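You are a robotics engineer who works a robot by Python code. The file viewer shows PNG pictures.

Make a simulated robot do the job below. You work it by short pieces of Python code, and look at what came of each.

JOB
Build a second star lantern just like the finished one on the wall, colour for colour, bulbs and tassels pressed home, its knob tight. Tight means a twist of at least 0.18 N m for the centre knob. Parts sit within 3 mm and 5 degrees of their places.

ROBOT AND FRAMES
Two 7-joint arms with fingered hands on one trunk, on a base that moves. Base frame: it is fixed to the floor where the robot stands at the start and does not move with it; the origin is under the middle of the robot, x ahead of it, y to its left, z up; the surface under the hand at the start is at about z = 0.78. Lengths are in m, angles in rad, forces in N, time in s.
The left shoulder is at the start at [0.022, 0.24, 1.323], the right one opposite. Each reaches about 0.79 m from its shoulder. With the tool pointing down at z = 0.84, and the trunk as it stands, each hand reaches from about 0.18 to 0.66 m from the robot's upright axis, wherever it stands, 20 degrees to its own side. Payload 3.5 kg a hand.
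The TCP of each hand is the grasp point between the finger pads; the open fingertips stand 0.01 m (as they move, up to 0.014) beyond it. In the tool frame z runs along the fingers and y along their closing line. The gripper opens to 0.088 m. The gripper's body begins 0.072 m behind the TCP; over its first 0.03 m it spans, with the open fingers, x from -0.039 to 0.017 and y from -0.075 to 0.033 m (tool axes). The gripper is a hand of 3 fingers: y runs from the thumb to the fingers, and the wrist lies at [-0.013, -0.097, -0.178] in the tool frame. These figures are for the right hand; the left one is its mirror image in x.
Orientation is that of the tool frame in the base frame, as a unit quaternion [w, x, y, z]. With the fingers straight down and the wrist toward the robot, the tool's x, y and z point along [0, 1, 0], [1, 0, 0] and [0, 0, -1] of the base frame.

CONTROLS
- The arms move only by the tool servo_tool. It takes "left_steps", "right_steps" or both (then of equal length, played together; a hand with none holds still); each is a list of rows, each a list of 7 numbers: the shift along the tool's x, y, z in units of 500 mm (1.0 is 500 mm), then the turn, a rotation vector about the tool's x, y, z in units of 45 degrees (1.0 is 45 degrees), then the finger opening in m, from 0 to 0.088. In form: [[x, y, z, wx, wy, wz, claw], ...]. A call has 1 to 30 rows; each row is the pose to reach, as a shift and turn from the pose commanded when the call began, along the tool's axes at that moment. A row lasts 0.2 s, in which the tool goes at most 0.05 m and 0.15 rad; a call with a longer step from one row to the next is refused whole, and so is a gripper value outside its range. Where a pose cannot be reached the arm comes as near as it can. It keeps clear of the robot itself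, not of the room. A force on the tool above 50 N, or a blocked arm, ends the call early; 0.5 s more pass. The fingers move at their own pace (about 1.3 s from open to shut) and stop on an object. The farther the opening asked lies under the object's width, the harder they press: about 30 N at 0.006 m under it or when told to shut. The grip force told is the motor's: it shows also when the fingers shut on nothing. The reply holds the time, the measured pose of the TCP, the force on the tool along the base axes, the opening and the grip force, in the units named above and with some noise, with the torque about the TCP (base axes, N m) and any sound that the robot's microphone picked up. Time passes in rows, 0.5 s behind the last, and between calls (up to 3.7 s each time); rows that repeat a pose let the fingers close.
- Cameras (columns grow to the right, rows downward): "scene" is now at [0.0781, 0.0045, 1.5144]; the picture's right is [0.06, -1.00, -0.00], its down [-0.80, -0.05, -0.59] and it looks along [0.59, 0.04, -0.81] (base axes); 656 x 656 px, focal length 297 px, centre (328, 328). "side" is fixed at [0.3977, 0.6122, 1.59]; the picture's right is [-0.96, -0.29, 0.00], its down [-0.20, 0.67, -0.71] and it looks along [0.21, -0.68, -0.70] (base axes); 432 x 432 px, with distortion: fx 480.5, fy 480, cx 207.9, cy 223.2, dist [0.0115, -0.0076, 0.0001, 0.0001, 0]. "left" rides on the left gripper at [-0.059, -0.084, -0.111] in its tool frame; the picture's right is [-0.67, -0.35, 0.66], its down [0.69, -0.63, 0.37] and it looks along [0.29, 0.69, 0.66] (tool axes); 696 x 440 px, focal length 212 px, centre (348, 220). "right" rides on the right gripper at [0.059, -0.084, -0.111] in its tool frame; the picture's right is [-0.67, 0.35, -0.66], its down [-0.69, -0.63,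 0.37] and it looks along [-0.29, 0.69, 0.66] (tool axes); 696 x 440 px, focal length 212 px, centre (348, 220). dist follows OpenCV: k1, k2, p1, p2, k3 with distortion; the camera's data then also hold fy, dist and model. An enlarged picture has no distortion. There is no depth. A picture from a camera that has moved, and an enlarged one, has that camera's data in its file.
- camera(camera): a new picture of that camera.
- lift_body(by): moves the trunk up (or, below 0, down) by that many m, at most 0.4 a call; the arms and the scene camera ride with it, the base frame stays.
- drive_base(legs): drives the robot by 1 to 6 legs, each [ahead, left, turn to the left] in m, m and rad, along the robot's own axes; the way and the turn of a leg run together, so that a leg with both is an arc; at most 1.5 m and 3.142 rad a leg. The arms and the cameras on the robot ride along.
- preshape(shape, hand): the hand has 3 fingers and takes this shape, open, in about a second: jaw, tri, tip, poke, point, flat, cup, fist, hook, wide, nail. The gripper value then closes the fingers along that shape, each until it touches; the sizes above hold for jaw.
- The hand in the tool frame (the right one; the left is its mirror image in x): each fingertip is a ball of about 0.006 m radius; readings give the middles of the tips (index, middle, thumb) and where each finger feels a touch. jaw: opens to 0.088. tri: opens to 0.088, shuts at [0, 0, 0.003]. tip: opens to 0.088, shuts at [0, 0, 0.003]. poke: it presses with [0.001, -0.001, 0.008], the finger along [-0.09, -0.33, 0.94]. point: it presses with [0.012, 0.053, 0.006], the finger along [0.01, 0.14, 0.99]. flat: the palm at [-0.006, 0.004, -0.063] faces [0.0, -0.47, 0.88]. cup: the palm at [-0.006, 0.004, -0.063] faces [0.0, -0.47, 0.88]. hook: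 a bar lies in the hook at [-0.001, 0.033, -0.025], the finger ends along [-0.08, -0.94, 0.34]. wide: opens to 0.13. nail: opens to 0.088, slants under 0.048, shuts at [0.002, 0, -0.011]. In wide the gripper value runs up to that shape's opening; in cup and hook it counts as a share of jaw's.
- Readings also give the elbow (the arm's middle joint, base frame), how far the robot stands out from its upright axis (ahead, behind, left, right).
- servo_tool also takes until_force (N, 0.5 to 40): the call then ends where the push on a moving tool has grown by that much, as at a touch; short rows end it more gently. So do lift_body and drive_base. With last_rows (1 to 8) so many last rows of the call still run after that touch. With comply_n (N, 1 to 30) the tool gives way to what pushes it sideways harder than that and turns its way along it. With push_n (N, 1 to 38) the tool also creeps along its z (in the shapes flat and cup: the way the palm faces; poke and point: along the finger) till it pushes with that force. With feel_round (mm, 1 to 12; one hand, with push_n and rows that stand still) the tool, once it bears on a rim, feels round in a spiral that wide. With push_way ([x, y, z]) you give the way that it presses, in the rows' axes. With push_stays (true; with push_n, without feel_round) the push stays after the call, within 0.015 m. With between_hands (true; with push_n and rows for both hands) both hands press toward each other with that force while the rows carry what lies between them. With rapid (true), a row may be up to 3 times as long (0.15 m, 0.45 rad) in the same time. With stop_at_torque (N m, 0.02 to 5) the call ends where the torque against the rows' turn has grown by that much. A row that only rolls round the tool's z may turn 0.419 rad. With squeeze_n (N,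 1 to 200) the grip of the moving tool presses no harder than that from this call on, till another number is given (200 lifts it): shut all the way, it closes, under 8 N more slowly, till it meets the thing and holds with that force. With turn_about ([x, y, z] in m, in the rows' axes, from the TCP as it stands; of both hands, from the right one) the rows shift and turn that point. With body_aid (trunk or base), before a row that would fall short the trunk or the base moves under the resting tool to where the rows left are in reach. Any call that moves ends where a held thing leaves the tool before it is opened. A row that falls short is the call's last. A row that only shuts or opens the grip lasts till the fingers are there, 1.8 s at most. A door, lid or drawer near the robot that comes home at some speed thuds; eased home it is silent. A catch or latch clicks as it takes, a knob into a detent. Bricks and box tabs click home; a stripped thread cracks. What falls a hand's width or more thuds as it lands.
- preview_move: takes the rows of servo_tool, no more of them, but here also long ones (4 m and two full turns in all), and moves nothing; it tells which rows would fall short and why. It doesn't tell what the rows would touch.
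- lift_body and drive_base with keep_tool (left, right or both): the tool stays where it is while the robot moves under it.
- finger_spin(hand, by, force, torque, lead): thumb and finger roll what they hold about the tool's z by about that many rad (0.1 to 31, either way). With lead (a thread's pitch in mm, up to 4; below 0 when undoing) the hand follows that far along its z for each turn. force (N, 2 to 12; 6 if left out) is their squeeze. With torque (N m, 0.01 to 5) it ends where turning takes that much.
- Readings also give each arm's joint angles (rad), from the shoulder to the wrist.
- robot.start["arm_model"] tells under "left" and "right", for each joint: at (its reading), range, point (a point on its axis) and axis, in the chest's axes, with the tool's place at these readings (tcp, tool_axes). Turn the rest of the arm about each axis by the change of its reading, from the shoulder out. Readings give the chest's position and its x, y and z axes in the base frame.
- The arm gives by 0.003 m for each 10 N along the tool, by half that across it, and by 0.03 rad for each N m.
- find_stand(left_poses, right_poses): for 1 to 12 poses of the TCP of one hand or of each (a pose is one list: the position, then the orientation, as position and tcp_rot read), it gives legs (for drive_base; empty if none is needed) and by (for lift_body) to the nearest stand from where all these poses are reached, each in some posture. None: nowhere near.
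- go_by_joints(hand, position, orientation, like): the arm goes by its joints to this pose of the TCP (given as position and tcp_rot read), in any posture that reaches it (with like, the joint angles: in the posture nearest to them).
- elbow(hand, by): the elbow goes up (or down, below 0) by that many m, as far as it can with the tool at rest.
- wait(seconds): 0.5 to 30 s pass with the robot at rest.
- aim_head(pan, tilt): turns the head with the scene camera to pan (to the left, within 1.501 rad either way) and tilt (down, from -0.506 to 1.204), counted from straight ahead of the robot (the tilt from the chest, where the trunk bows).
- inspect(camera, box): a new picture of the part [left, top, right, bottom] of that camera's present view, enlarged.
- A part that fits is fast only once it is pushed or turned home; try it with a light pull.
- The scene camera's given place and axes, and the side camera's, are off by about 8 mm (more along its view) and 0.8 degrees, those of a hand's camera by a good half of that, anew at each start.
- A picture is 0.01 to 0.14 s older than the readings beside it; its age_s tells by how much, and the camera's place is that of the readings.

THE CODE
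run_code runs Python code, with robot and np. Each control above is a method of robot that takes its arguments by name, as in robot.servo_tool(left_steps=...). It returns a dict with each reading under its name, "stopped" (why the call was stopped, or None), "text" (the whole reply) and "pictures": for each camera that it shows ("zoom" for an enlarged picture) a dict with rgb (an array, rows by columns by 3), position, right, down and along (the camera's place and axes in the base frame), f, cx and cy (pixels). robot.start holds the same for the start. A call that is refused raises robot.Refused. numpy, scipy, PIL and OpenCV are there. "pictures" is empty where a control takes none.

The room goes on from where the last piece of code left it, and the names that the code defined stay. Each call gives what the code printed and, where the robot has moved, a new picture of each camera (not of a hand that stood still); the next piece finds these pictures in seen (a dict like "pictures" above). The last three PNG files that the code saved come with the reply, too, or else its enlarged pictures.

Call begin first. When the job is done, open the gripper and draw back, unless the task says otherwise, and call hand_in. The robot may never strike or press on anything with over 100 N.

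Request:
begin()

```text
The code runs in /workdir/runs/start0.
time_s: 0.0
left_position: [0.3913, 0.105, 1.1063]
left_tcp_rot: [0.0, 0.707, 0.708, -0.001]
left_force: [0.5, 0.6, -0.3]
left_wrist_torque: [0.04, -0.01, -0.01]
left_width: 0.0877
left_grasp_force: 0.0
left_shape: jaw
left_fingertips: [[-0.0045, 0.0486, 0.0019], [0.0091, 0.0501, 0.0032], [0.0003, -0.0507, 0.0013]]
left_joint angles: [0.428, 0.038, -0.36, 2.274, 1.136, -2.815, 1.672]
left_elbow: [0.163, 0.2324, 1.0559]
right_position: [0.4239, -0.1945, 1.1082]
right_tcp_rot: [0.0, 0.707, 0.707, 0.0]
right_force: [0.2, -0.1, -0.2]
right_wrist_torque: [0.03, 0.02, 0.01]
right_width: 0.0873
right_grasp_force: 0.1
right_shape: jaw
right_fingertips: [[0.0044, 0.0493, 0.0019], [-0.0095, 0.0499, 0.0033], [0.0007, -0.05, 0.0013]]
right_joint angles: [0.417, 0.108, -0.047, 2.239, 1.122, -2.62, 1.279]
right_elbow: [0.1653, -0.2571, 1.055]
trunk travel left (down, up): [-0.395, 0.06]
robot x, y, heading: [0.0013, 0.0011, -0.002]
stands out: [0.489, 0.23, 0.301, 0.313]
chest position: [-0.0239, 0.0002, 1.3208]
chest axes: [[0.9999, 0.0, -0.0123], [0.0, 1.0, 0.0003], [0.0123, -0.0003, 0.9999]]
head pan, tilt: [0.061, 0.925]
at 0 s; pictures: scene, right, left, side
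```

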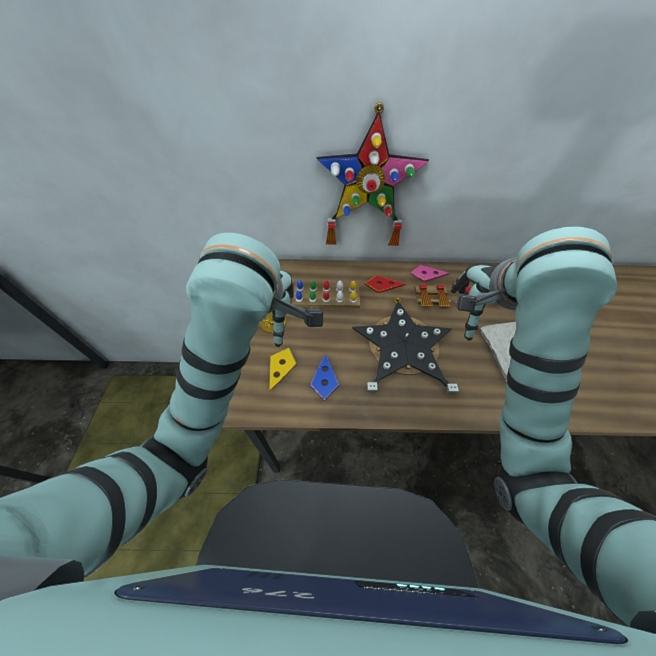

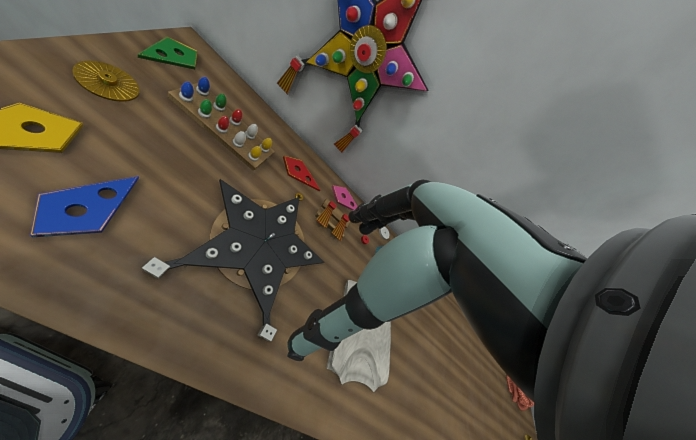

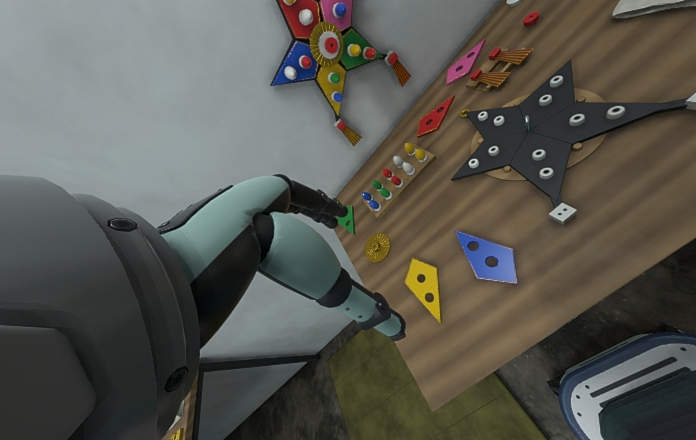

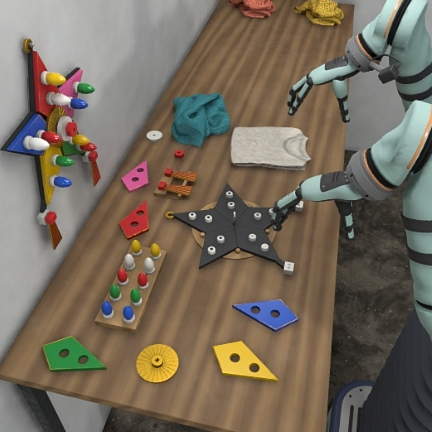

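```python
from PIL import Image
import json
print(robot.start.keys())
print(json.dumps(robot.start['arm_model'],default=str)[:3000])
def save(p,name):
    Image.fromarray(np.asarray(p['rgb']).astype(np.uint8)).save(name)
r=robot.inspect(camera='scene',box=[300,95,455,250]); z1=r['pictures']['zoom']; save(z1,'z1.png'); print({k:v for k,v in z1.items() if k!='rgb'}, z1['rgb'].shape)
r=robot.inspect(camera='scene',box=[340,280,470,410]); z2=r['pictures']['zoom']; save(z2,'z2.png')
r=robot.inspect(camera='side',box=[0,30,130,260]); z3=r['pictures']['zoom']; save(z3,'z3.png')
print(r['text'])
```

```text
dict_keys(['stopped', 'text', 'time_s', 'left_position', 'left_tcp_rot', 'left_force', 'left_wrist_torque', 'left_width', 'left_grasp_force', 'left_shape', 'left_fingertips', 'left_joint angles', 'left_elbow', 'right_position', 'right_tcp_rot', 'right_force', 'right_wrist_torque', 'right_width', 'right_grasp_force', 'right_shape', 'right_fingertips', 'right_joint angles', 'right_elbow', 'trunk travel left (down, up)', 'robot x, y, heading', 'stands out', 'chest position', 'chest axes', 'head pan, tilt', 'pictures', 'arm_model'])
{"left": {"at": [0.42726, 0.03752, -0.35989, 2.27469, 1.13691, -2.81504, 1.67203], "range": [[-1.15192, 2.96706], [-0.40143, 2.56563], [-2.56563, 2.56563], [0.03491, 2.51327], [-2.86234, 2.86234], [-2.86234, 2.86234], [-3.00197, 3.00197]], "point": [[0.0379, 0.1733, 0.0011], [0.0462, 0.2402, 0.0028], [0.0824, 0.2413, -0.0799], [0.1906, 0.2303, -0.2628], [0.2476, 0.1889, -0.1977], [0.3176, 0.1186, -0.0305], [0.3512, 0.1186, -0.074]], "axis": [[0.0005, -0.9554, -0.2953], [0.9095, -0.1224, 0.3973], [-0.4016, -0.0117, 0.9157], [-0.4208, -0.8857, -0.1959], [-0.3601, 0.3613, -0.8601], [-0.9875, 0.0873, -0.1314], [-0.6118, 0.0, 0.791]], "slides": [false, false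, false, false, false, false, false], "tcp": [0.4167, 0.1059, -0.2071], "tool_axes": [[-0.0003, 1.0, -0.0002], [0.9999, 0.0003, 0.0125], [0.0125, -0.0002, -0.9999]]}, "right": {"at": [0.41696, 0.10856, -0.04643, 2.23838, 1.12312, -2.61956, 1.27985], "range": [[-1.15192, 2.96706], [-0.40143, 2.56563], [-2.56563, 2.56563], [0.03491, 2.51327], [-2.86234, 2.86234], [-2.86234, 2.86234], [-3.00197, 3.00197]], "point": [[0.0379, -0.1727, 0.0012], [0.046, -0.2396, 0.0029], [0.082, -0.2471, -0.0796], [0.1924, -0.26, -0.261], [0.2604, -0.2423, -0.1958], [0.3512, -0.2069, -0.0275], [0.3848, -0.207, -0.0711]], "axis": [[-0.0005, -0.9553, 0.2958], [-0.9137, -0.1198, -0.3883], [0.399, -0.0838, -0.9131], [0.1192, -0.9826, 0.1422], [0.4669, 0.1819, 0.8654], [0.9622, -0.2487, 0.1111], [0.6111, -0.0005, -0.7916]], "slides": [false, false, false, false, false, false, false], "tcp": [0.4501, -0.1944, -0.2042], "tool_axes": [[0.0004, 1.0, -0.0004], [0.9999, -0.0004, 0.0117], [0.0117, -0.0004, -0.9999]]}}
{'position': array([0.0781, 0.0045, 1.5144]), 'right': array([ 0.0604, -0.9982, -0.001 ]), 'down': array([-0.8042, -0.0481, -0.5923]), 'along': array([ 0.5912,  0.0366, -0.8057]), 'f': 1257.7, 'cx': 118.5, 'cy': 986.1, 'age_s': 0.043} (656, 656, 3)
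1.88 times; it has an f, cx and cy of its own
at 0 s; pictures: z1.png, z2.png, z3.png
```

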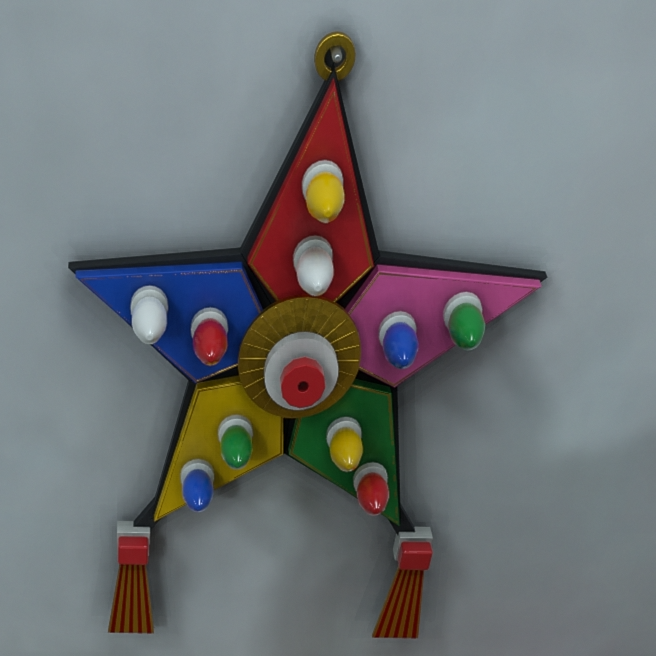

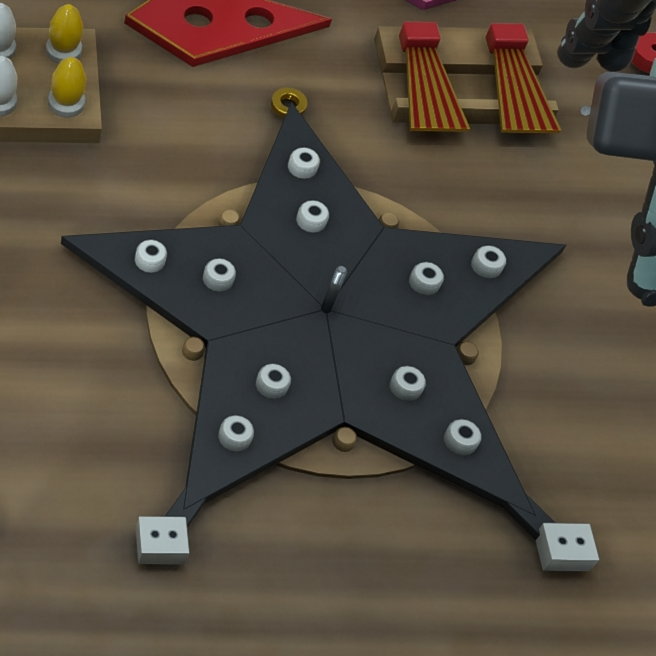

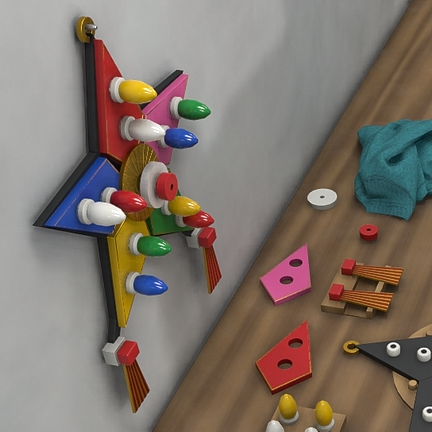

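```python
r=robot.inspect(camera='side',box=[115,115,215,215]); s1=r['pictures']['zoom']; save(s1,'z1.png')
r=robot.inspect(camera='side',box=[85,230,195,340]); s2=r['pictures']['zoom']; save(s2,'z2.png')
r=robot.inspect(camera='side',box=[160,170,310,320]); s3=r['pictures']['zoom']; save(s3,'z3.png')
for k,p in robot.start['pictures'].items(): print(k,{k:v for k,v in p.items() if k!='rgb'})
```

```text
scene {'position': array([0.0781, 0.0045, 1.5144]), 'right': array([ 0.0604, -0.9982, -0.001 ]), 'down': array([-0.8042, -0.0481, -0.5923]), 'along': array([ 0.5912,  0.0366, -0.8057]), 'f': 297.2, 'cx': 328.0, 'cy': 328.0, 'age_s': 0.043}
right {'position': array([ 0.3405, -0.1373,  1.2205]), 'right': array([ 0.3492, -0.6701,  0.6551]), 'down': array([-0.6302, -0.6852, -0.3651]), 'along': array([ 0.6935, -0.2854, -0.6615]), 'f': 212.3, 'cx': 348.0, 'cy': 220.0, 'age_s': 0.028}
left {'position': array([0.3066, 0.0474, 1.2175]), 'right': array([-0.3486, -0.6705, -0.6549]), 'down': array([-0.6319,  0.6842, -0.3641]), 'along': array([ 0.6923,  0.287 , -0.6622]), 'f': 212.3, 'cx': 348.0, 'cy': 220.0, 'age_s': 0.032}
side {'position': array([0.3977, 0.6122, 1.59  ]), 'right': array([-0.9574, -0.2886,  0.    ]), 'down': array([-0.203 ,  0.6735, -0.7108]), 'along': array([ 0.2051, -0.6805, -0.7034]), 'f': 480.5, 'cx': 207.9, 'cy': 223.2, 'fy': 480.0, 'dist': array([ 0.0115, -0.0076,  0.0001,  0.0001,  0.    ]), 'model': 'radial', 'age_s': 0.029}
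at 0 s; pictures: z1.png, z2.png, z3.png
```

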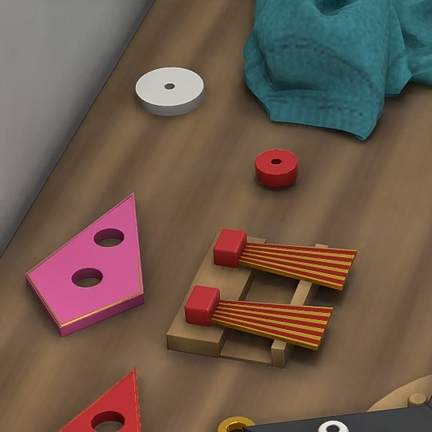

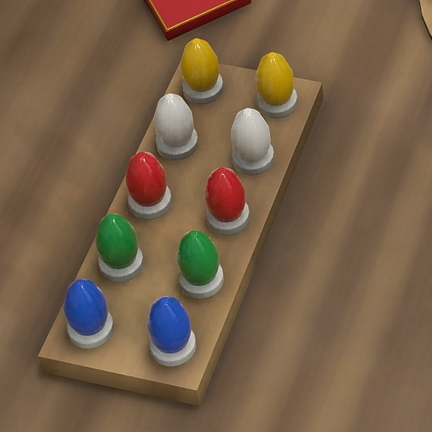

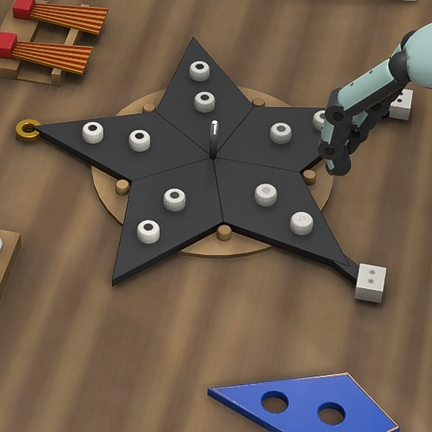

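```python
r=robot.inspect(camera='side',box=[120,325,200,405]); s4=r['pictures']['zoom']; save(s4,'z1.png')
r=robot.inspect(camera='side',box=[200,280,310,390]); s5=r['pictures']['zoom']; save(s5,'z2.png')
r=robot.inspect(camera='side',box=[20,90,110,180]); s6=r['pictures']['zoom']; save(s6,'z3.png')
```

```text
at 0 s; pictures: z1.png, z2.png, z3.png
```

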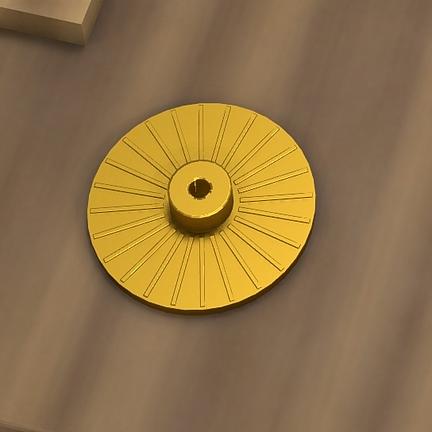

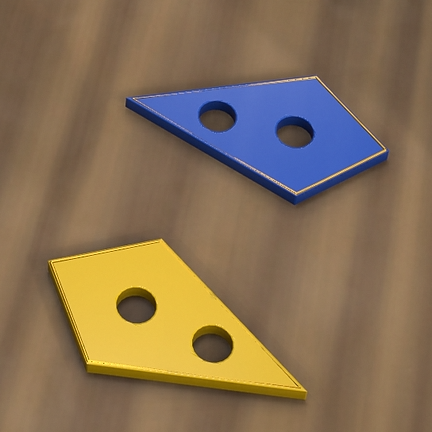

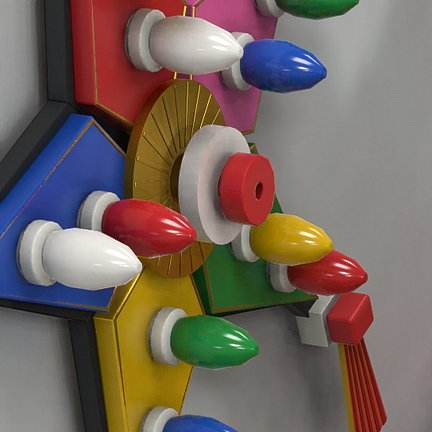

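```python
import cv2, pickle
from scipy.spatial.transform import Rotation as Rot
from scipy.optimize import least_squares
np.set_printoptions(precision=4,suppress=True,linewidth=160)
def q2R(q): return Rot.from_quat([q[1],q[2],q[3],q[0]]).as_matrix()
def R2q(R):
    q=Rot.from_matrix(R).as_quat(); return [float(q[3]),float(q[0]),float(q[1]),float(q[2])]
def camR(p): return np.array([p['right'],p['down'],p['along']],float).T
def ray(p,uv):
    u,v=uv
    x=(u-p['cx'])/p['f']; y=(v-p['cy'])/p.get('fy',p['f'])
    if 'dist' in p:
        pt=cv2.undistortPoints(np.array([[[u,v]]],float),np.array([[p['f'],0,p['cx']],[0,p['fy'],p['cy']],[0,0,1]]),np.array(p['dist']))[0,0]; x,y=pt
    d=camR(p)@np.array([x,y,1.]); return np.array(p['position'],float),d/np.linalg.norm(d)
def onz(p,uv,z):
    o,d=ray(p,uv); return o+d*(z-o[2])/d[2]
def proj(p,X):
    X=np.atleast_2d(X); c=(X-np.array(p['position']))@camR(p)
    x=c[:,0]/c[:,2]; y=c[:,1]/c[:,2]
    if 'dist' in p:
        k=p['dist']; r2=x*x+y*y; s=1+k[0]*r2+k[1]*r2*r2
        x,y=x*s+2*k[2]*x*y+k[3]*(r2+2*x*x), y*s+k[2]*(r2+2*y*y)+2*k[3]*x*y
    return np.stack([p['cx']+p['f']*x,p['cy']+p.get('fy',p['f'])*y],1)
def tri(obs):
    A=np.zeros((3,3));b=np.zeros(3)
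    rs=[ray(p,uv) for p,uv in obs]
    for o,d in rs:
        M=np.eye(3)-np.outer(d,d);A+=M;b+=M@o
    X=np.linalg.solve(A,b)
    return X,[float(np.linalg.norm(np.cross(X-o,d))) for o,d in rs]
P0=robot.start['pictures']
S=P0['side']; C=P0['scene']
for n,uv in dict(green=(72,356),rosette=(157,364),yellow=(240,360),blue=(268,315),red=(134,221),pink=(136,176),washer=(154,136),knob=(179,155),star=(233,224),tassel1=(161,186),tassel2=(168,173),blueb1=(107,313),blueb2=(128,318),yelb1=(136,251),yelb2=(155,254)).items():
    print(n,onz(S,uv,0.785))
# star sockets
zs=[(303,158),(312,211),(427,273),(489,257),(408,377),(463,432),(273,375),(236,428),(219,269),(151,251)]
ss=[(93,128),(139,137),(204,98),(199,67),(281,129),None,(266,191),(301,220),(174,195),(148,228)]
for a,b in zip(zs,ss):
    if b: print(tri([(z2,a),(s3,b)]))
print('post',tri([(z2,(327,310)),(s3,(213,157))]),tri([(z2,(340,270)),(s3,(214,122))]))
print('tassel sock',tri([(z2,(163,534)),(s3,(371,276))]))
```

```text
green [0.7729 0.2427 0.785 ]
rosette [0.6157 0.2125 0.785 ]
yellow [0.4718 0.1607 0.785 ]
blue [0.4424 0.0483 0.785 ]
red [ 0.8038 -0.1227  0.785 ]
pink [ 0.8657 -0.2818  0.785 ]
washer [ 0.8873 -0.4677  0.785 ]
knob [ 0.7872 -0.4018  0.785 ]
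star [ 0.5745 -0.1812  0.785 ]
tassel1 [ 0.7879 -0.2626  0.785 ]
tassel2 [ 0.789  -0.3181  0.785 ]
blueb1 [0.752  0.1366 0.785 ]
blueb2 [0.707  0.1355 0.785 ]
yelb1 [ 0.7616 -0.0347  0.785 ]
yelb2 [ 0.7174 -0.0386  0.785 ]
(array([ 0.6789, -0.1813,  0.7939]), [0.005331469217220796, 0.005331469217221009])
(array([ 0.6395, -0.184 ,  0.7917]), [0.0051765668032728316, 0.005176566803272675])
(array([ 0.6002, -0.2488,  0.7886]), [0.0045830221622223995, 0.00458302216222258])
(array([ 0.6149, -0.2875,  0.7879]), [0.00444810802157207, 0.004448108021572154])
(array([ 0.528 , -0.2291,  0.7889]), [0.004010796825524709, 0.00401079682552453])
(array([ 0.5235, -0.1531,  0.7908]), [0.004012880060182928, 0.004012880060183178])
(array([ 0.4899, -0.1312,  0.7892]), [0.003406019070920655, 0.0034060190709205426])
(array([ 0.5926, -0.1259,  0.7933]), [0.004437235164982527, 0.004437235164982379])
(array([ 0.6027, -0.0861,  0.7935]), [0.004858249332241502, 0.00485824933224164])
post (array([ 0.5767, -0.1901,  0.7795]), [0.00450211917740368, 0.004502119177403543]) (array([ 0.577 , -0.1892,  0.82  ]), [0.00420687836870238, 0.004206878368702328])
tassel sock (array([ 0.4264, -0.0904,  0.7873]), [0.0020579922787195416, 0.0020579922787194184])
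at 0 s; pictures: none, as the robot has not moved
```

```python
Rdown=np.array([[0,1,0],[1,0,0],[0,0,-1.]]).T
def Rz(a): return Rot.from_euler('z',a,degrees=True).as_matrix()
def Rd(yaw): return Rz(yaw)@Rdown
def pose(p,R): return [float(x) for x in p]+R2q(R)
def fs(**k):
    try:
        r=robot.find_stand(**k); print(r['text'])
    except Exception as e: print('ERR',e)
fs(right_poses=[pose([0.57,-0.19,0.79],Rd(0))])
fs(right_poses=[pose([0.68,-0.19,0.79],Rd(0)),pose([0.42,-0.09,0.79],Rd(0))])
fs(right_poses=[pose([0.88,-0.47,0.79],Rd(0))])
fs(right_poses=[pose([0.88,-0.47,0.79],Rd(0)),pose([0.57,-0.19,0.79],Rd(0))])
fs(left_poses=[pose([0.77,0.24,0.79],Rd(0)),pose([0.57,-0.19,0.79],Rd(-30))])
for uv in [(240,428),(400,431),(640,436),(300,260),(480,263),(640,266)]: print(uv,onz(C,uv,0.78))
for uv in [(330,400),(340,200),(354,10),(0,376),(215,10),(200,423)]: print(uv,onz(S,uv,0.78))
L=[]
for i in range(6):
    r=robot.wait(seconds=0.5); L.append(list(r['right_position'])+list(r['right_tcp_rot'])+list(r['robot x, y, heading']))
print(np.array(L)); print(r['text'])
```

```text
legs: []
by: -0.2
legs: []
by: -0.3
legs: [[0.225, -0.075, 0.0]]
by: -0.3
legs: [[0.225, -0.225, 0.0]]
by: -0.3
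legs: [[0.15, -0.075, 0.0]]
by: -0.3
(240, 428) [0.2994 0.2355 0.78  ]
(400, 431) [ 0.3157 -0.1567  0.78  ]
(640, 436) [ 0.3385 -0.7348  0.78  ]
(300, 260) [0.9215 0.1597 0.78  ]
(480, 263) [ 0.9442 -0.4984  0.78  ]
(640, 266) [ 0.9621 -1.0718  0.78  ]
(330, 400) [0.3034 0.1872 0.78  ]
(340, 200) [ 0.3395 -0.347   0.78  ]
(354, 10) [ 0.4076 -1.6111  0.78  ]
(0, 376) [0.8806 0.3139 0.78  ]
(215, 10) [ 0.9839 -1.4393  0.78  ]
(200, 423) [0.5084 0.2911 0.78  ]
[[ 0.4242 -0.1948  1.1086 -0.001   0.707   0.707  -0.001   0.0013  0.0011 -0.002 ]
 [ 0.4241 -0.1948  1.1087 -0.001   0.707   0.707  -0.001   0.0013  0.0011 -0.002 ]
 [ 0.4241 -0.1949  1.1087 -0.001   0.707   0.707  -0.001   0.0013  0.0011 -0.002 ]
 [ 0.4241 -0.1949  1.1087 -0.001   0.707   0.707  -0.001   0.0013  0.0011 -0.002 ]
 [ 0.4241 -0.1949  1.1087 -0.001   0.707   0.707  -0.001   0.0013  0.0011 -0.002 ]
 [ 0.4241 -0.1949  1.1087 -0.001   0.707   0.707  -0.001   0.0013  0.0011 -0.002 ]]
time_s: 3.1
left_position: [0.392, 0.1049, 1.105]
left_tcp_rot: [0.0, 0.707, 0.708, -0.001]
left_force: [-0.3, -0.3, 0.1]
left_mean force: [0.39, -0.45, -0.09]
left_wrist_torque: [-0.01, -0.01, 0.01]
left_width: 0.0877
left_grasp_force: 0.1
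left_shape: jaw
left_fingertips: [[-0.0045, 0.0486, 0.0019], [0.0091, 0.0501, 0.0032], [0.0003, -0.0507, 0.0013]]
left_joint angles: [0.428, 0.038, -0.361, 2.272, 1.136, -2.812, 1.672]
left_elbow: [0.163, 0.2324, 1.0559]
right_position: [0.4241, -0.1949, 1.1087]
right_tcp_rot: [-0.001, 0.707, 0.707, -0.001]
right_force: [-0.1, 0.0, 0.5]
right_mean force: [-0.2, -0.07, -0.04]
right_wrist_torque: [0.02, -0.04, 0.0]
right_width: 0.0873
right_grasp_force: 0.0
right_shape: jaw
right_fingertips: [[0.0044, 0.0493, 0.0019], [-0.0095, 0.0499, 0.0033], [0.0007, -0.05, 0.0013]]
right_joint angles: [0.419, 0.106, -0.044, 2.238, 1.126, -2.625, 1.281]
right_elbow: [0.1656, -0.2603, 1.0553]
trunk travel left (down, up): [-0.395, 0.06]
robot x, y, heading: [0.0013, 0.0011, -0.002]
stands out: [0.489, 0.23, 0.301, 0.313]
chest position: [-0.0239, 0.0002, 1.3208]
chest axes: [[0.9999, 0.0, -0.0123], [0.0, 1.0, 0.0003], [0.0123, -0.0003, 0.9999]]
head pan, tilt: [0.061, 0.925]
at 3 s; pictures: scene, side
```

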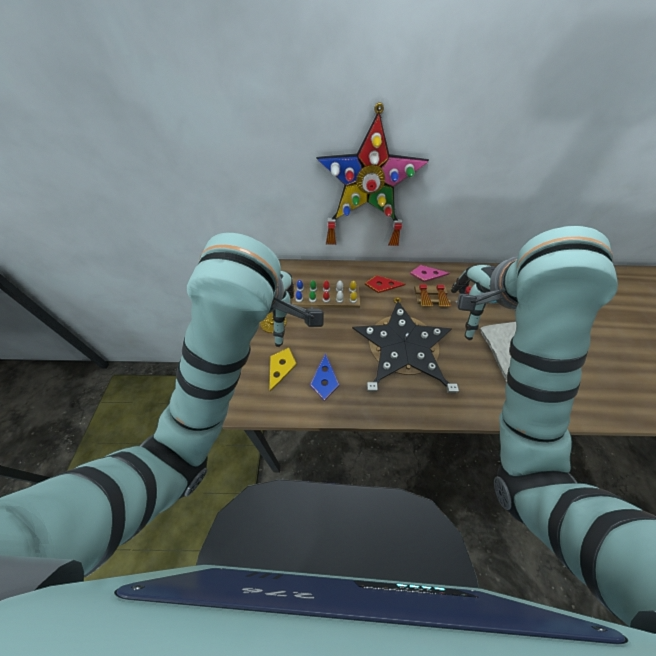

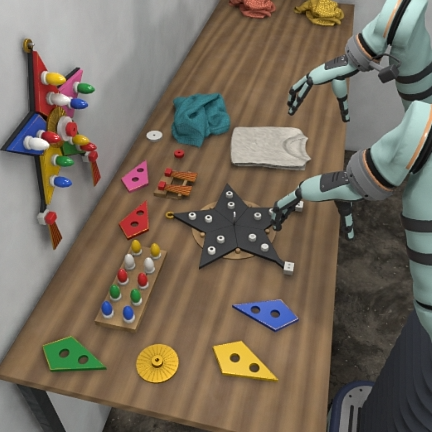

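```python
ST={}
LOG=[]
def upd(r):
    for k,v in r.items():
        if k not in('pictures','text'): ST[k]=v
    return r
upd(r)
def cur(h): return np.array(ST[h+'_position'],float), q2R(ST[h+'_tcp_rot'])
GW={'left':0.088,'right':0.088}
def brief(h=None,r=None):
    for hh in ([h] if h else ['left','right']):
        p,R=cur(hh)
        rv=Rot.from_matrix(R@Rdown.T).as_euler('xyz',degrees=True)
        print(hh,'p',p,'rpy',rv.round(1),'F',ST.get(hh+'_force'),'w',ST[hh+'_width'],'g',ST[hh+'_grasp_force'],'elb',ST[hh+'_elbow'],'stop',ST.get('stopped'))
def mkrows(p0,R0,p,R,w,step=0.04,astep=0.13,n=None):
    d=R0.T@(np.array(p,float)-p0); rv=Rot.from_matrix(R0.T@R).as_rotvec()
    if n is None: n=max(1,int(np.ceil(max(np.linalg.norm(d)/step,np.linalg.norm(rv)/astep))))
    return [[*map(float,d*(i/n)/0.5),*map(float,rv*(i/n)/(np.pi/4)),float(w)] for i in range(1,n+1)]
def servo(h,rows,**k):
    return upd(robot.servo_tool(**{h+'_steps':rows},**k))
def preview(h,p,R):
    p0,R0=cur(h)
    rows=mkrows(p0,R0,p,R,GW[h],step=0.1,astep=0.3)
    print(robot.preview_move(**{h+'_steps':rows})['text'])
def move(h,p=None,R=None,w=None,step=0.04,astep=0.13,hold=0,fine=0,verbose=True,**k):
    if w is not None: GW[h]=w
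    p0,R0=cur(h)
    p=p0 if p is None else np.array(p,float); R=R0 if R is None else R
    while True:
        p0,R0=cur(h)
        rows=mkrows(p0,R0,p,R,GW[h],step,astep)
        last=len(rows)+hold<=30
        rows=(rows+[rows[-1]]*hold)[:30]
        r=servo(h,rows,**k)
        if last or r['stopped']: break
    for i in range(fine):
        if r['stopped']: break
        p0,R0=cur(h)
        e=np.linalg.norm(p-p0); a=Rot.from_matrix(R0.T@R).magnitude()
        if e<0.0003 and a<0.004: break
        if e>0.01 or a>0.1: break
        r=servo(h,mkrows(p0,R0,p,R,GW[h]))
    p0,R0=cur(h)
    e=np.linalg.norm(p-p0); a=Rot.from_matrix(R0.T@R).magnitude()
    if verbose or r['stopped'] or e>0.004 or a>0.04: print('move err %.4f %.3f'%(e,a),end=' '); brief(h)
    return r
r=upd(robot.lift_body(by=-0.12)); print(r['text'])
```

```text
time_s: 5.1
left_position: [0.3911, 0.1043, 0.9884]
left_tcp_rot: [0.0, 0.707, 0.708, 0.0]
left_force: [0.1, -0.5, 0.4]
left_wrist_torque: [0.03, 0.02, -0.03]
left_width: 0.0877
left_grasp_force: 0.0
left_shape: jaw
left_fingertips: [[-0.0045, 0.0486, 0.0019], [0.0091, 0.0501, 0.0032], [0.0003, -0.0507, 0.0013]]
left_joint angles: [0.41, -0.154, -0.298, 2.358, 0.962, -2.866, 1.482]
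left_elbow: [0.1512, 0.1769, 0.9219]
right_position: [0.4243, -0.1944, 0.99]
right_tcp_rot: [0.0, 0.707, 0.707, 0.0]
right_force: [-0.2, -0.1, 0.0]
right_wrist_torque: [0.01, 0.04, -0.03]
right_width: 0.0874
right_grasp_force: 0.1
right_shape: jaw
right_fingertips: [[0.0044, 0.0493, 0.0019], [-0.0095, 0.0499, 0.0033], [0.0007, -0.05, 0.0013]]
right_joint angles: [0.503, 0.464, -0.211, 2.339, 1.414, -2.606, 1.672]
right_elbow: [0.1929, -0.3536, 0.9609]
trunk travel left (down, up): [-0.275, 0.18]
robot x, y, heading: [0.0013, 0.0011, -0.002]
stands out: [0.488, 0.23, 0.306, 0.424]
chest position: [-0.0013, -0.001, 1.1994]
chest axes: [[0.9961, 0.0001, -0.0884], [0.0, 1.0, 0.001], [0.0884, -0.001, 0.9961]]
head pan, tilt: [0.061, 0.925]
at 5 s; pictures: scene, right, left, side
```

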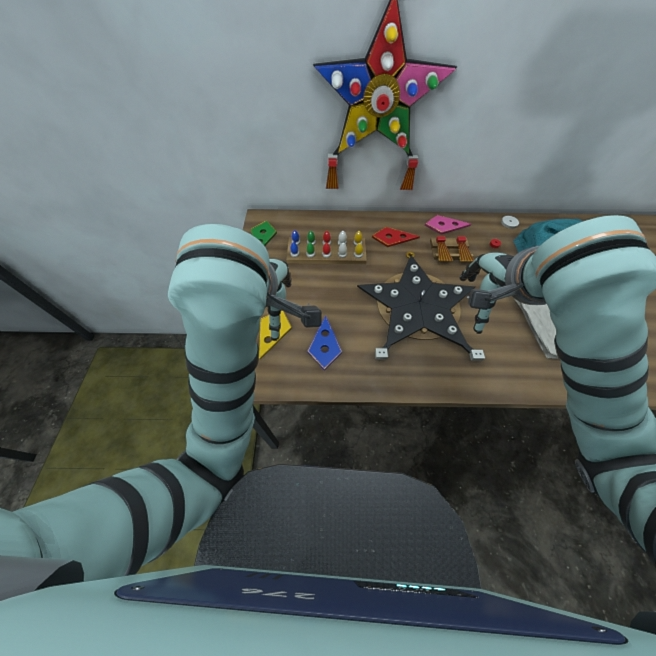

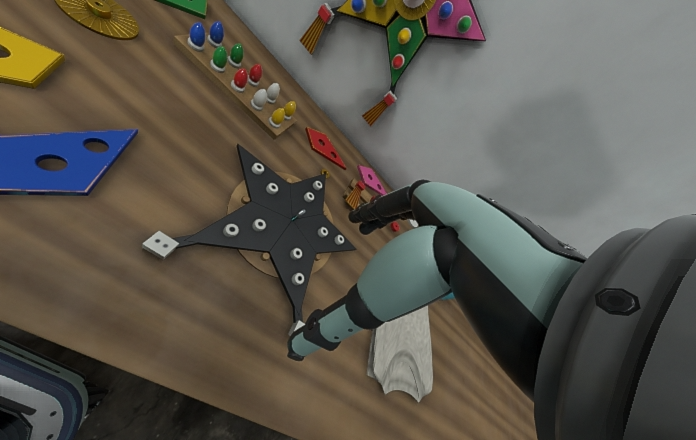

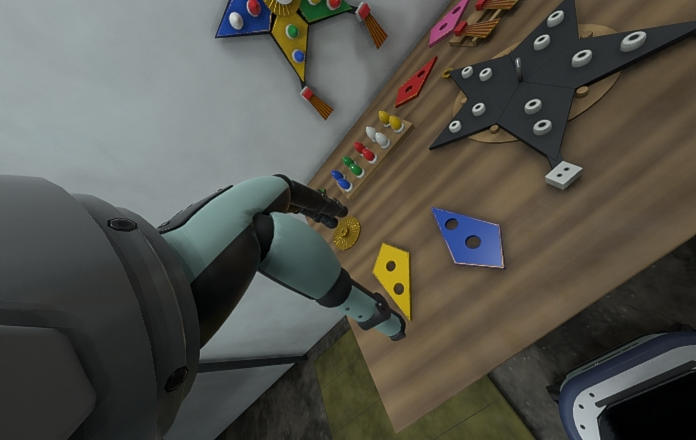

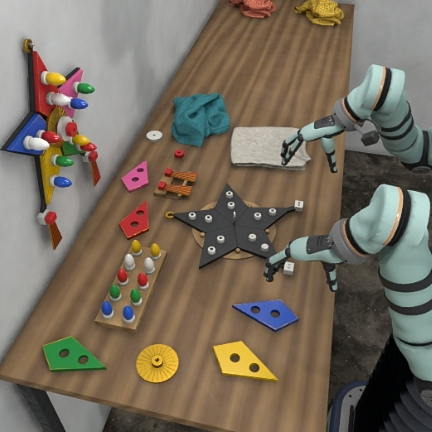

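```python
import time
t=time.time()
move('right',[0.52,-0.2,0.92],Rd(10))
print(time.time()-t); t=time.time()
def cam(c):
    r=robot.camera(camera=c); return r['pictures'][c]
def zoom(c,box):
    r=robot.inspect(camera=c,box=[float(b) for b in box]); return r['pictures']['zoom']
p=cam('right'); print(time.time()-t); t=time.time()
z=zoom('right',[200,130,400,330]); print(time.time()-t, z['rgb'].shape,{k:v for k,v in z.items() if k!='rgb'})
save(z,'z1.png')
pp,RR=cur('right')
print(RR.T@(p['position']-pp), RR.T@camR(p))
```

```text
move err 0.0038 0.010 right p [ 0.523  -0.2001  0.9177] rpy [-0.   0.6  9.8] F [0.6, -0.1, -0.6] w 0.0878 g 0.0 elb [0.2061, -0.3573, 0.9701] stop None
1.1758253574371338
0.8893847465515137
0.6771197319030762 (440, 696, 3) {'position': array([ 0.4331, -0.1548,  1.0304]), 'right': array([ 0.4646, -0.6006,  0.6507]), 'down': array([-0.5061, -0.7831, -0.3614]), 'along': array([ 0.7267, -0.1614, -0.6678]), 'f': 467.0, 'cx': 453.6, 'cy': 198.0, 'age_s': 0.032}
[ 0.0599 -0.082  -0.1119] [[-0.6714 -0.6851 -0.2826]
 [ 0.3489 -0.6286  0.6952]
 [-0.6538  0.3681  0.6611]]
at 6 s; pictures: scene, right, side, z1.png
```

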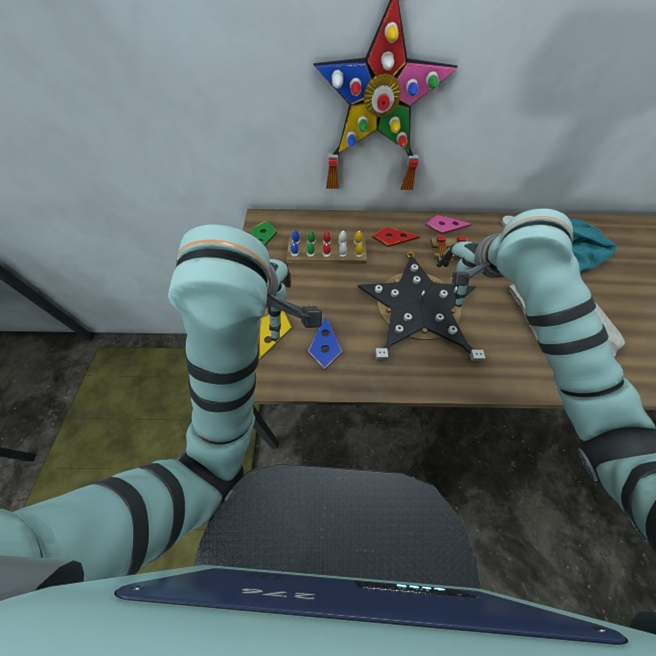

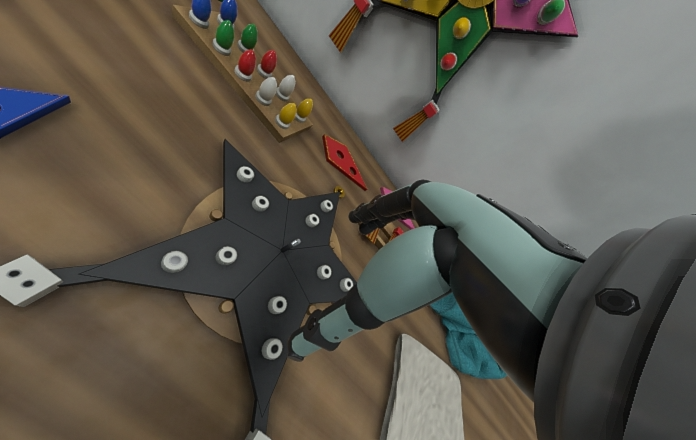

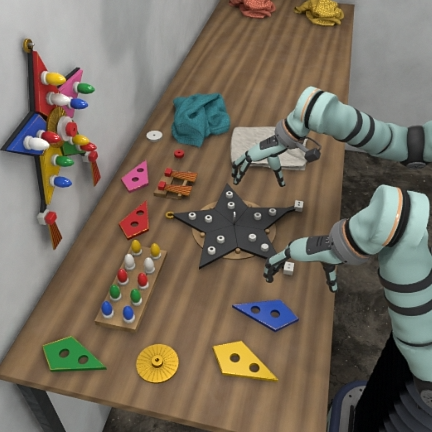

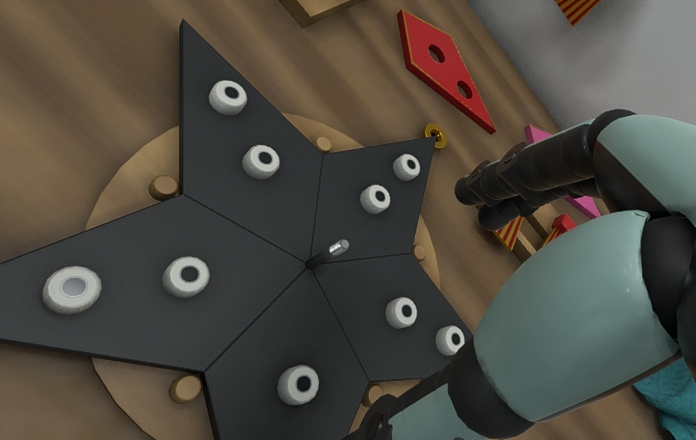

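```python
r=robot.camera(camera='right'); print(r.keys()); print(r['text'])
for i in range(4):
    upd(robot.wait(seconds=0.5)); p=cam('right'); pp,RR=cur('right')
    print(pp,ST['right_tcp_rot'],p['position'],RR.T@(p['position']-pp), Rot.from_matrix(RR.T@camR(p)).as_rotvec())
for h in ['right','left']:
    p=P0[h]; pp=np.array(robot.start[h+'_position']); RR=q2R(robot.start[h+'_tcp_rot'])
    print(h,RR.T@(p['position']-pp), Rot.from_matrix(RR.T@camR(p)).as_rotvec())
```

```text
dict_keys(['stopped', 'text', 'taken', 'pictures'])
taken
[ 0.523  -0.2006  0.9174] [-0.002, 0.645, 0.764, -0.001] [ 0.4319 -0.1564  1.0298] [ 0.0591 -0.0829 -0.112 ] [-0.7252  0.8168  2.28  ]
[ 0.5228 -0.2006  0.9174] [-0.002, 0.645, 0.764, -0.001] [ 0.4317 -0.1564  1.0298] [ 0.0591 -0.0829 -0.112 ] [-0.725   0.817   2.2801]
[ 0.5228 -0.2005  0.9173] [-0.002, 0.645, 0.764, -0.001] [ 0.4317 -0.1564  1.0297] [ 0.059  -0.0829 -0.112 ] [-0.7249  0.8169  2.28  ]
[ 0.5228 -0.2005  0.9173] [-0.002, 0.645, 0.764, -0.001] [ 0.4317 -0.1564  1.0297] [ 0.059  -0.0829 -0.112 ] [-0.7249  0.8168  2.2801]
right [ 0.0572 -0.0834 -0.1123] [-0.7251  0.8162  2.2836]
left [-0.0576 -0.0849 -0.111 ] [-0.7275 -0.8156 -2.283 ]
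at 8 s; pictures: scene, side
```

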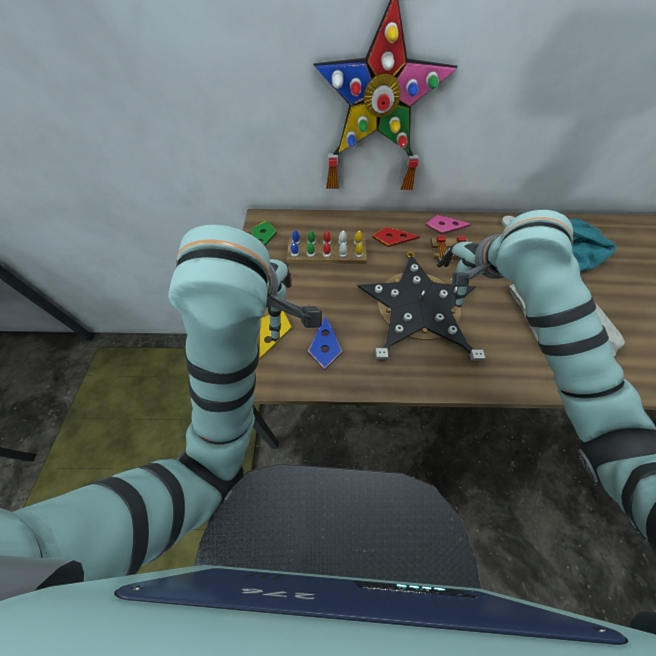

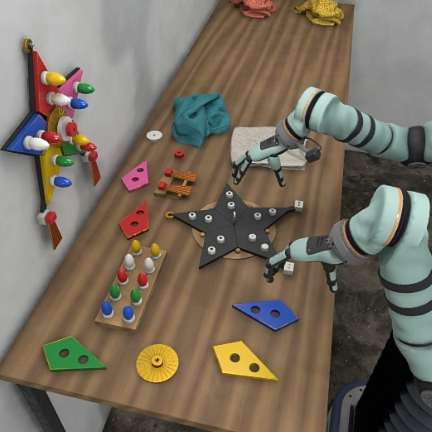

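```python
def grab(c,pts=None,box=None,scale=4,margin=14):
    """stitched hi-res picture of a part of a camera's view; returns picture dict"""
    base=cam(c); H,W=base['rgb'].shape[:2]
    if box is None:
        X=np.atleast_2d(pts); ok=((X-base['position'])@camR(base))[:,2]>0.02
        uv=proj(base,X[ok]); uv=np.clip(uv,[0,0],[W,H])
        box=[*(uv.min(0)-margin),*(uv.max(0)+margin)]
    box=[max(0,box[0]),max(0,box[1]),min(W,box[2]),min(H,box[3])]
    tw,th=W/scale,H/scale
    nx=max(1,int(np.ceil((box[2]-box[0])/(tw-3)))); ny=max(1,int(np.ceil((box[3]-box[1])/(th-3))))
    xs=np.linspace(box[0],box[2]-tw,nx) if nx>1 else [(box[0]+box[2]-tw)/2]
    ys=np.linspace(box[1],box[3]-th,ny) if ny>1 else [(box[1]+box[3]-th)/2]
    xs=np.clip(np.round(xs),0,np.floor(W-tw)); ys=np.clip(np.round(ys),0,np.floor(H-th))
    tiles=[zoom(c,[x,y,x+tw,y+th]) for y in ys for x in xs]
    t0=tiles[0]; f=t0['f']
    ox=[t0['cx']-t['cx'] for t in tiles]; oy=[t0['cy']-t['cy'] for t in tiles]
    WW=int(max(ox)+W); HH=int(max(oy)+H)
    img=np.zeros((HH,WW,3),np.uint8)
    for t,a,b in zip(tiles,ox,oy):
        M=np.array([[1,0,a],[0,1,b]],float)
        w=cv2.warpAffine(np.asarray(t['rgb']).astype(np.uint8),M,(WW,HH),borderMode=cv2.BORDER_REPLICATE)
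        m=cv2.warpAffine(np.ones((H,W),np.uint8),M,(WW,HH),flags=cv2.INTER_NEAREST)>0
        img[m]=w[m]
    out={k:t0[k] for k in ['position','right','down','along','f','cx','cy']}
    out['rgb']=img; out['cam']=c
    if c in('left','right'): out['tcp']=cur(c); out['q']=ST[c+'_joint angles']
    out['base']=ST['robot x, y, heading']; out['chest']=(ST['chest position'],ST['chest axes'])
    return out
def ortho(p,c,z,half,res=0.0002,hy=None):
    """top view on plane z: picture up = +x, right = -y. returns img, fn(pixel)->world"""
    hx=half; hy=half if hy is None else hy
    nr=int(round(2*hx/res)); nc=int(round(2*hy/res))
    rr,cc=np.mgrid[0:nr,0:nc]
    X=np.stack([c[0]+hx-(rr+.5)*res,c[1]+hy-(cc+.5)*res,np.full(rr.shape,z)],-1).reshape(-1,3)
    uv=proj(p,X).reshape(nr,nc,2).astype(np.float32)-0.5
    img=cv2.remap(np.asarray(p['rgb']).astype(np.uint8),uv[...,0],uv[...,1],cv2.INTER_LINEAR)
    return img,(lambda col,row: np.array([c[0]+hx-(row+.5)*res,c[1]+hy-(col+.5)*res,z]))
def simg(img,name): Image.fromarray(img).save(name)
for uv in [(408,164),(377,195),(404,311),(454,339),(303,384),(189,274),(73,287),(264,157),(231,93)]: print(onz(z,uv,0.80))
SOCK0=np.array([[0.6789,-0.1813],[0.6395,-0.184],[0.6002,-0.2488],[0.6149,-0.2875],[0.528,-0.2291],[0.497,-0.255],[0.5235,-0.1531],[0.4899,-0.1312],[0.5926,-0.1259],[0.6027,-0.0861]])
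SOCK0=np.c_[SOCK0,np.full(10,0.795)]
V=[]
t=time.time()
g=grab('right',SOCK0,margin=25); V.append(g); print(time.time()-t,g['rgb'].shape)
save(g,'z1.png')
move('right',[0.53,-0.27,0.90],Rd(-10)); upd(robot.wait(seconds=1))
g=grab('right',SOCK0,margin=25); V.append(g); save(g,'z2.png')
```

```text
[ 0.6678 -0.1697  0.8   ]
[ 0.6282 -0.1721  0.8   ]
[ 0.5882 -0.235   0.8   ]
[ 0.6035 -0.273   0.8   ]
[ 0.5177 -0.2179  0.8   ]
[ 0.5133 -0.144   0.8   ]
[ 0.4789 -0.1223  0.8   ]
[ 0.5822 -0.1161  0.8   ]
[ 0.5922 -0.0775  0.8   ]
4.640664339065552 (876, 848, 3)
move err 0.0019 0.009 right p [ 0.5282 -0.2698  0.8996] rpy [ 0.4 -0.3 -9.7] F [0.3, -0.2, 0.3] w 0.0878 g 0.1 elb [0.1841, -0.3673, 0.9631] stop None
at 10 s; pictures: scene, right, side, z1.png, z2.png
```

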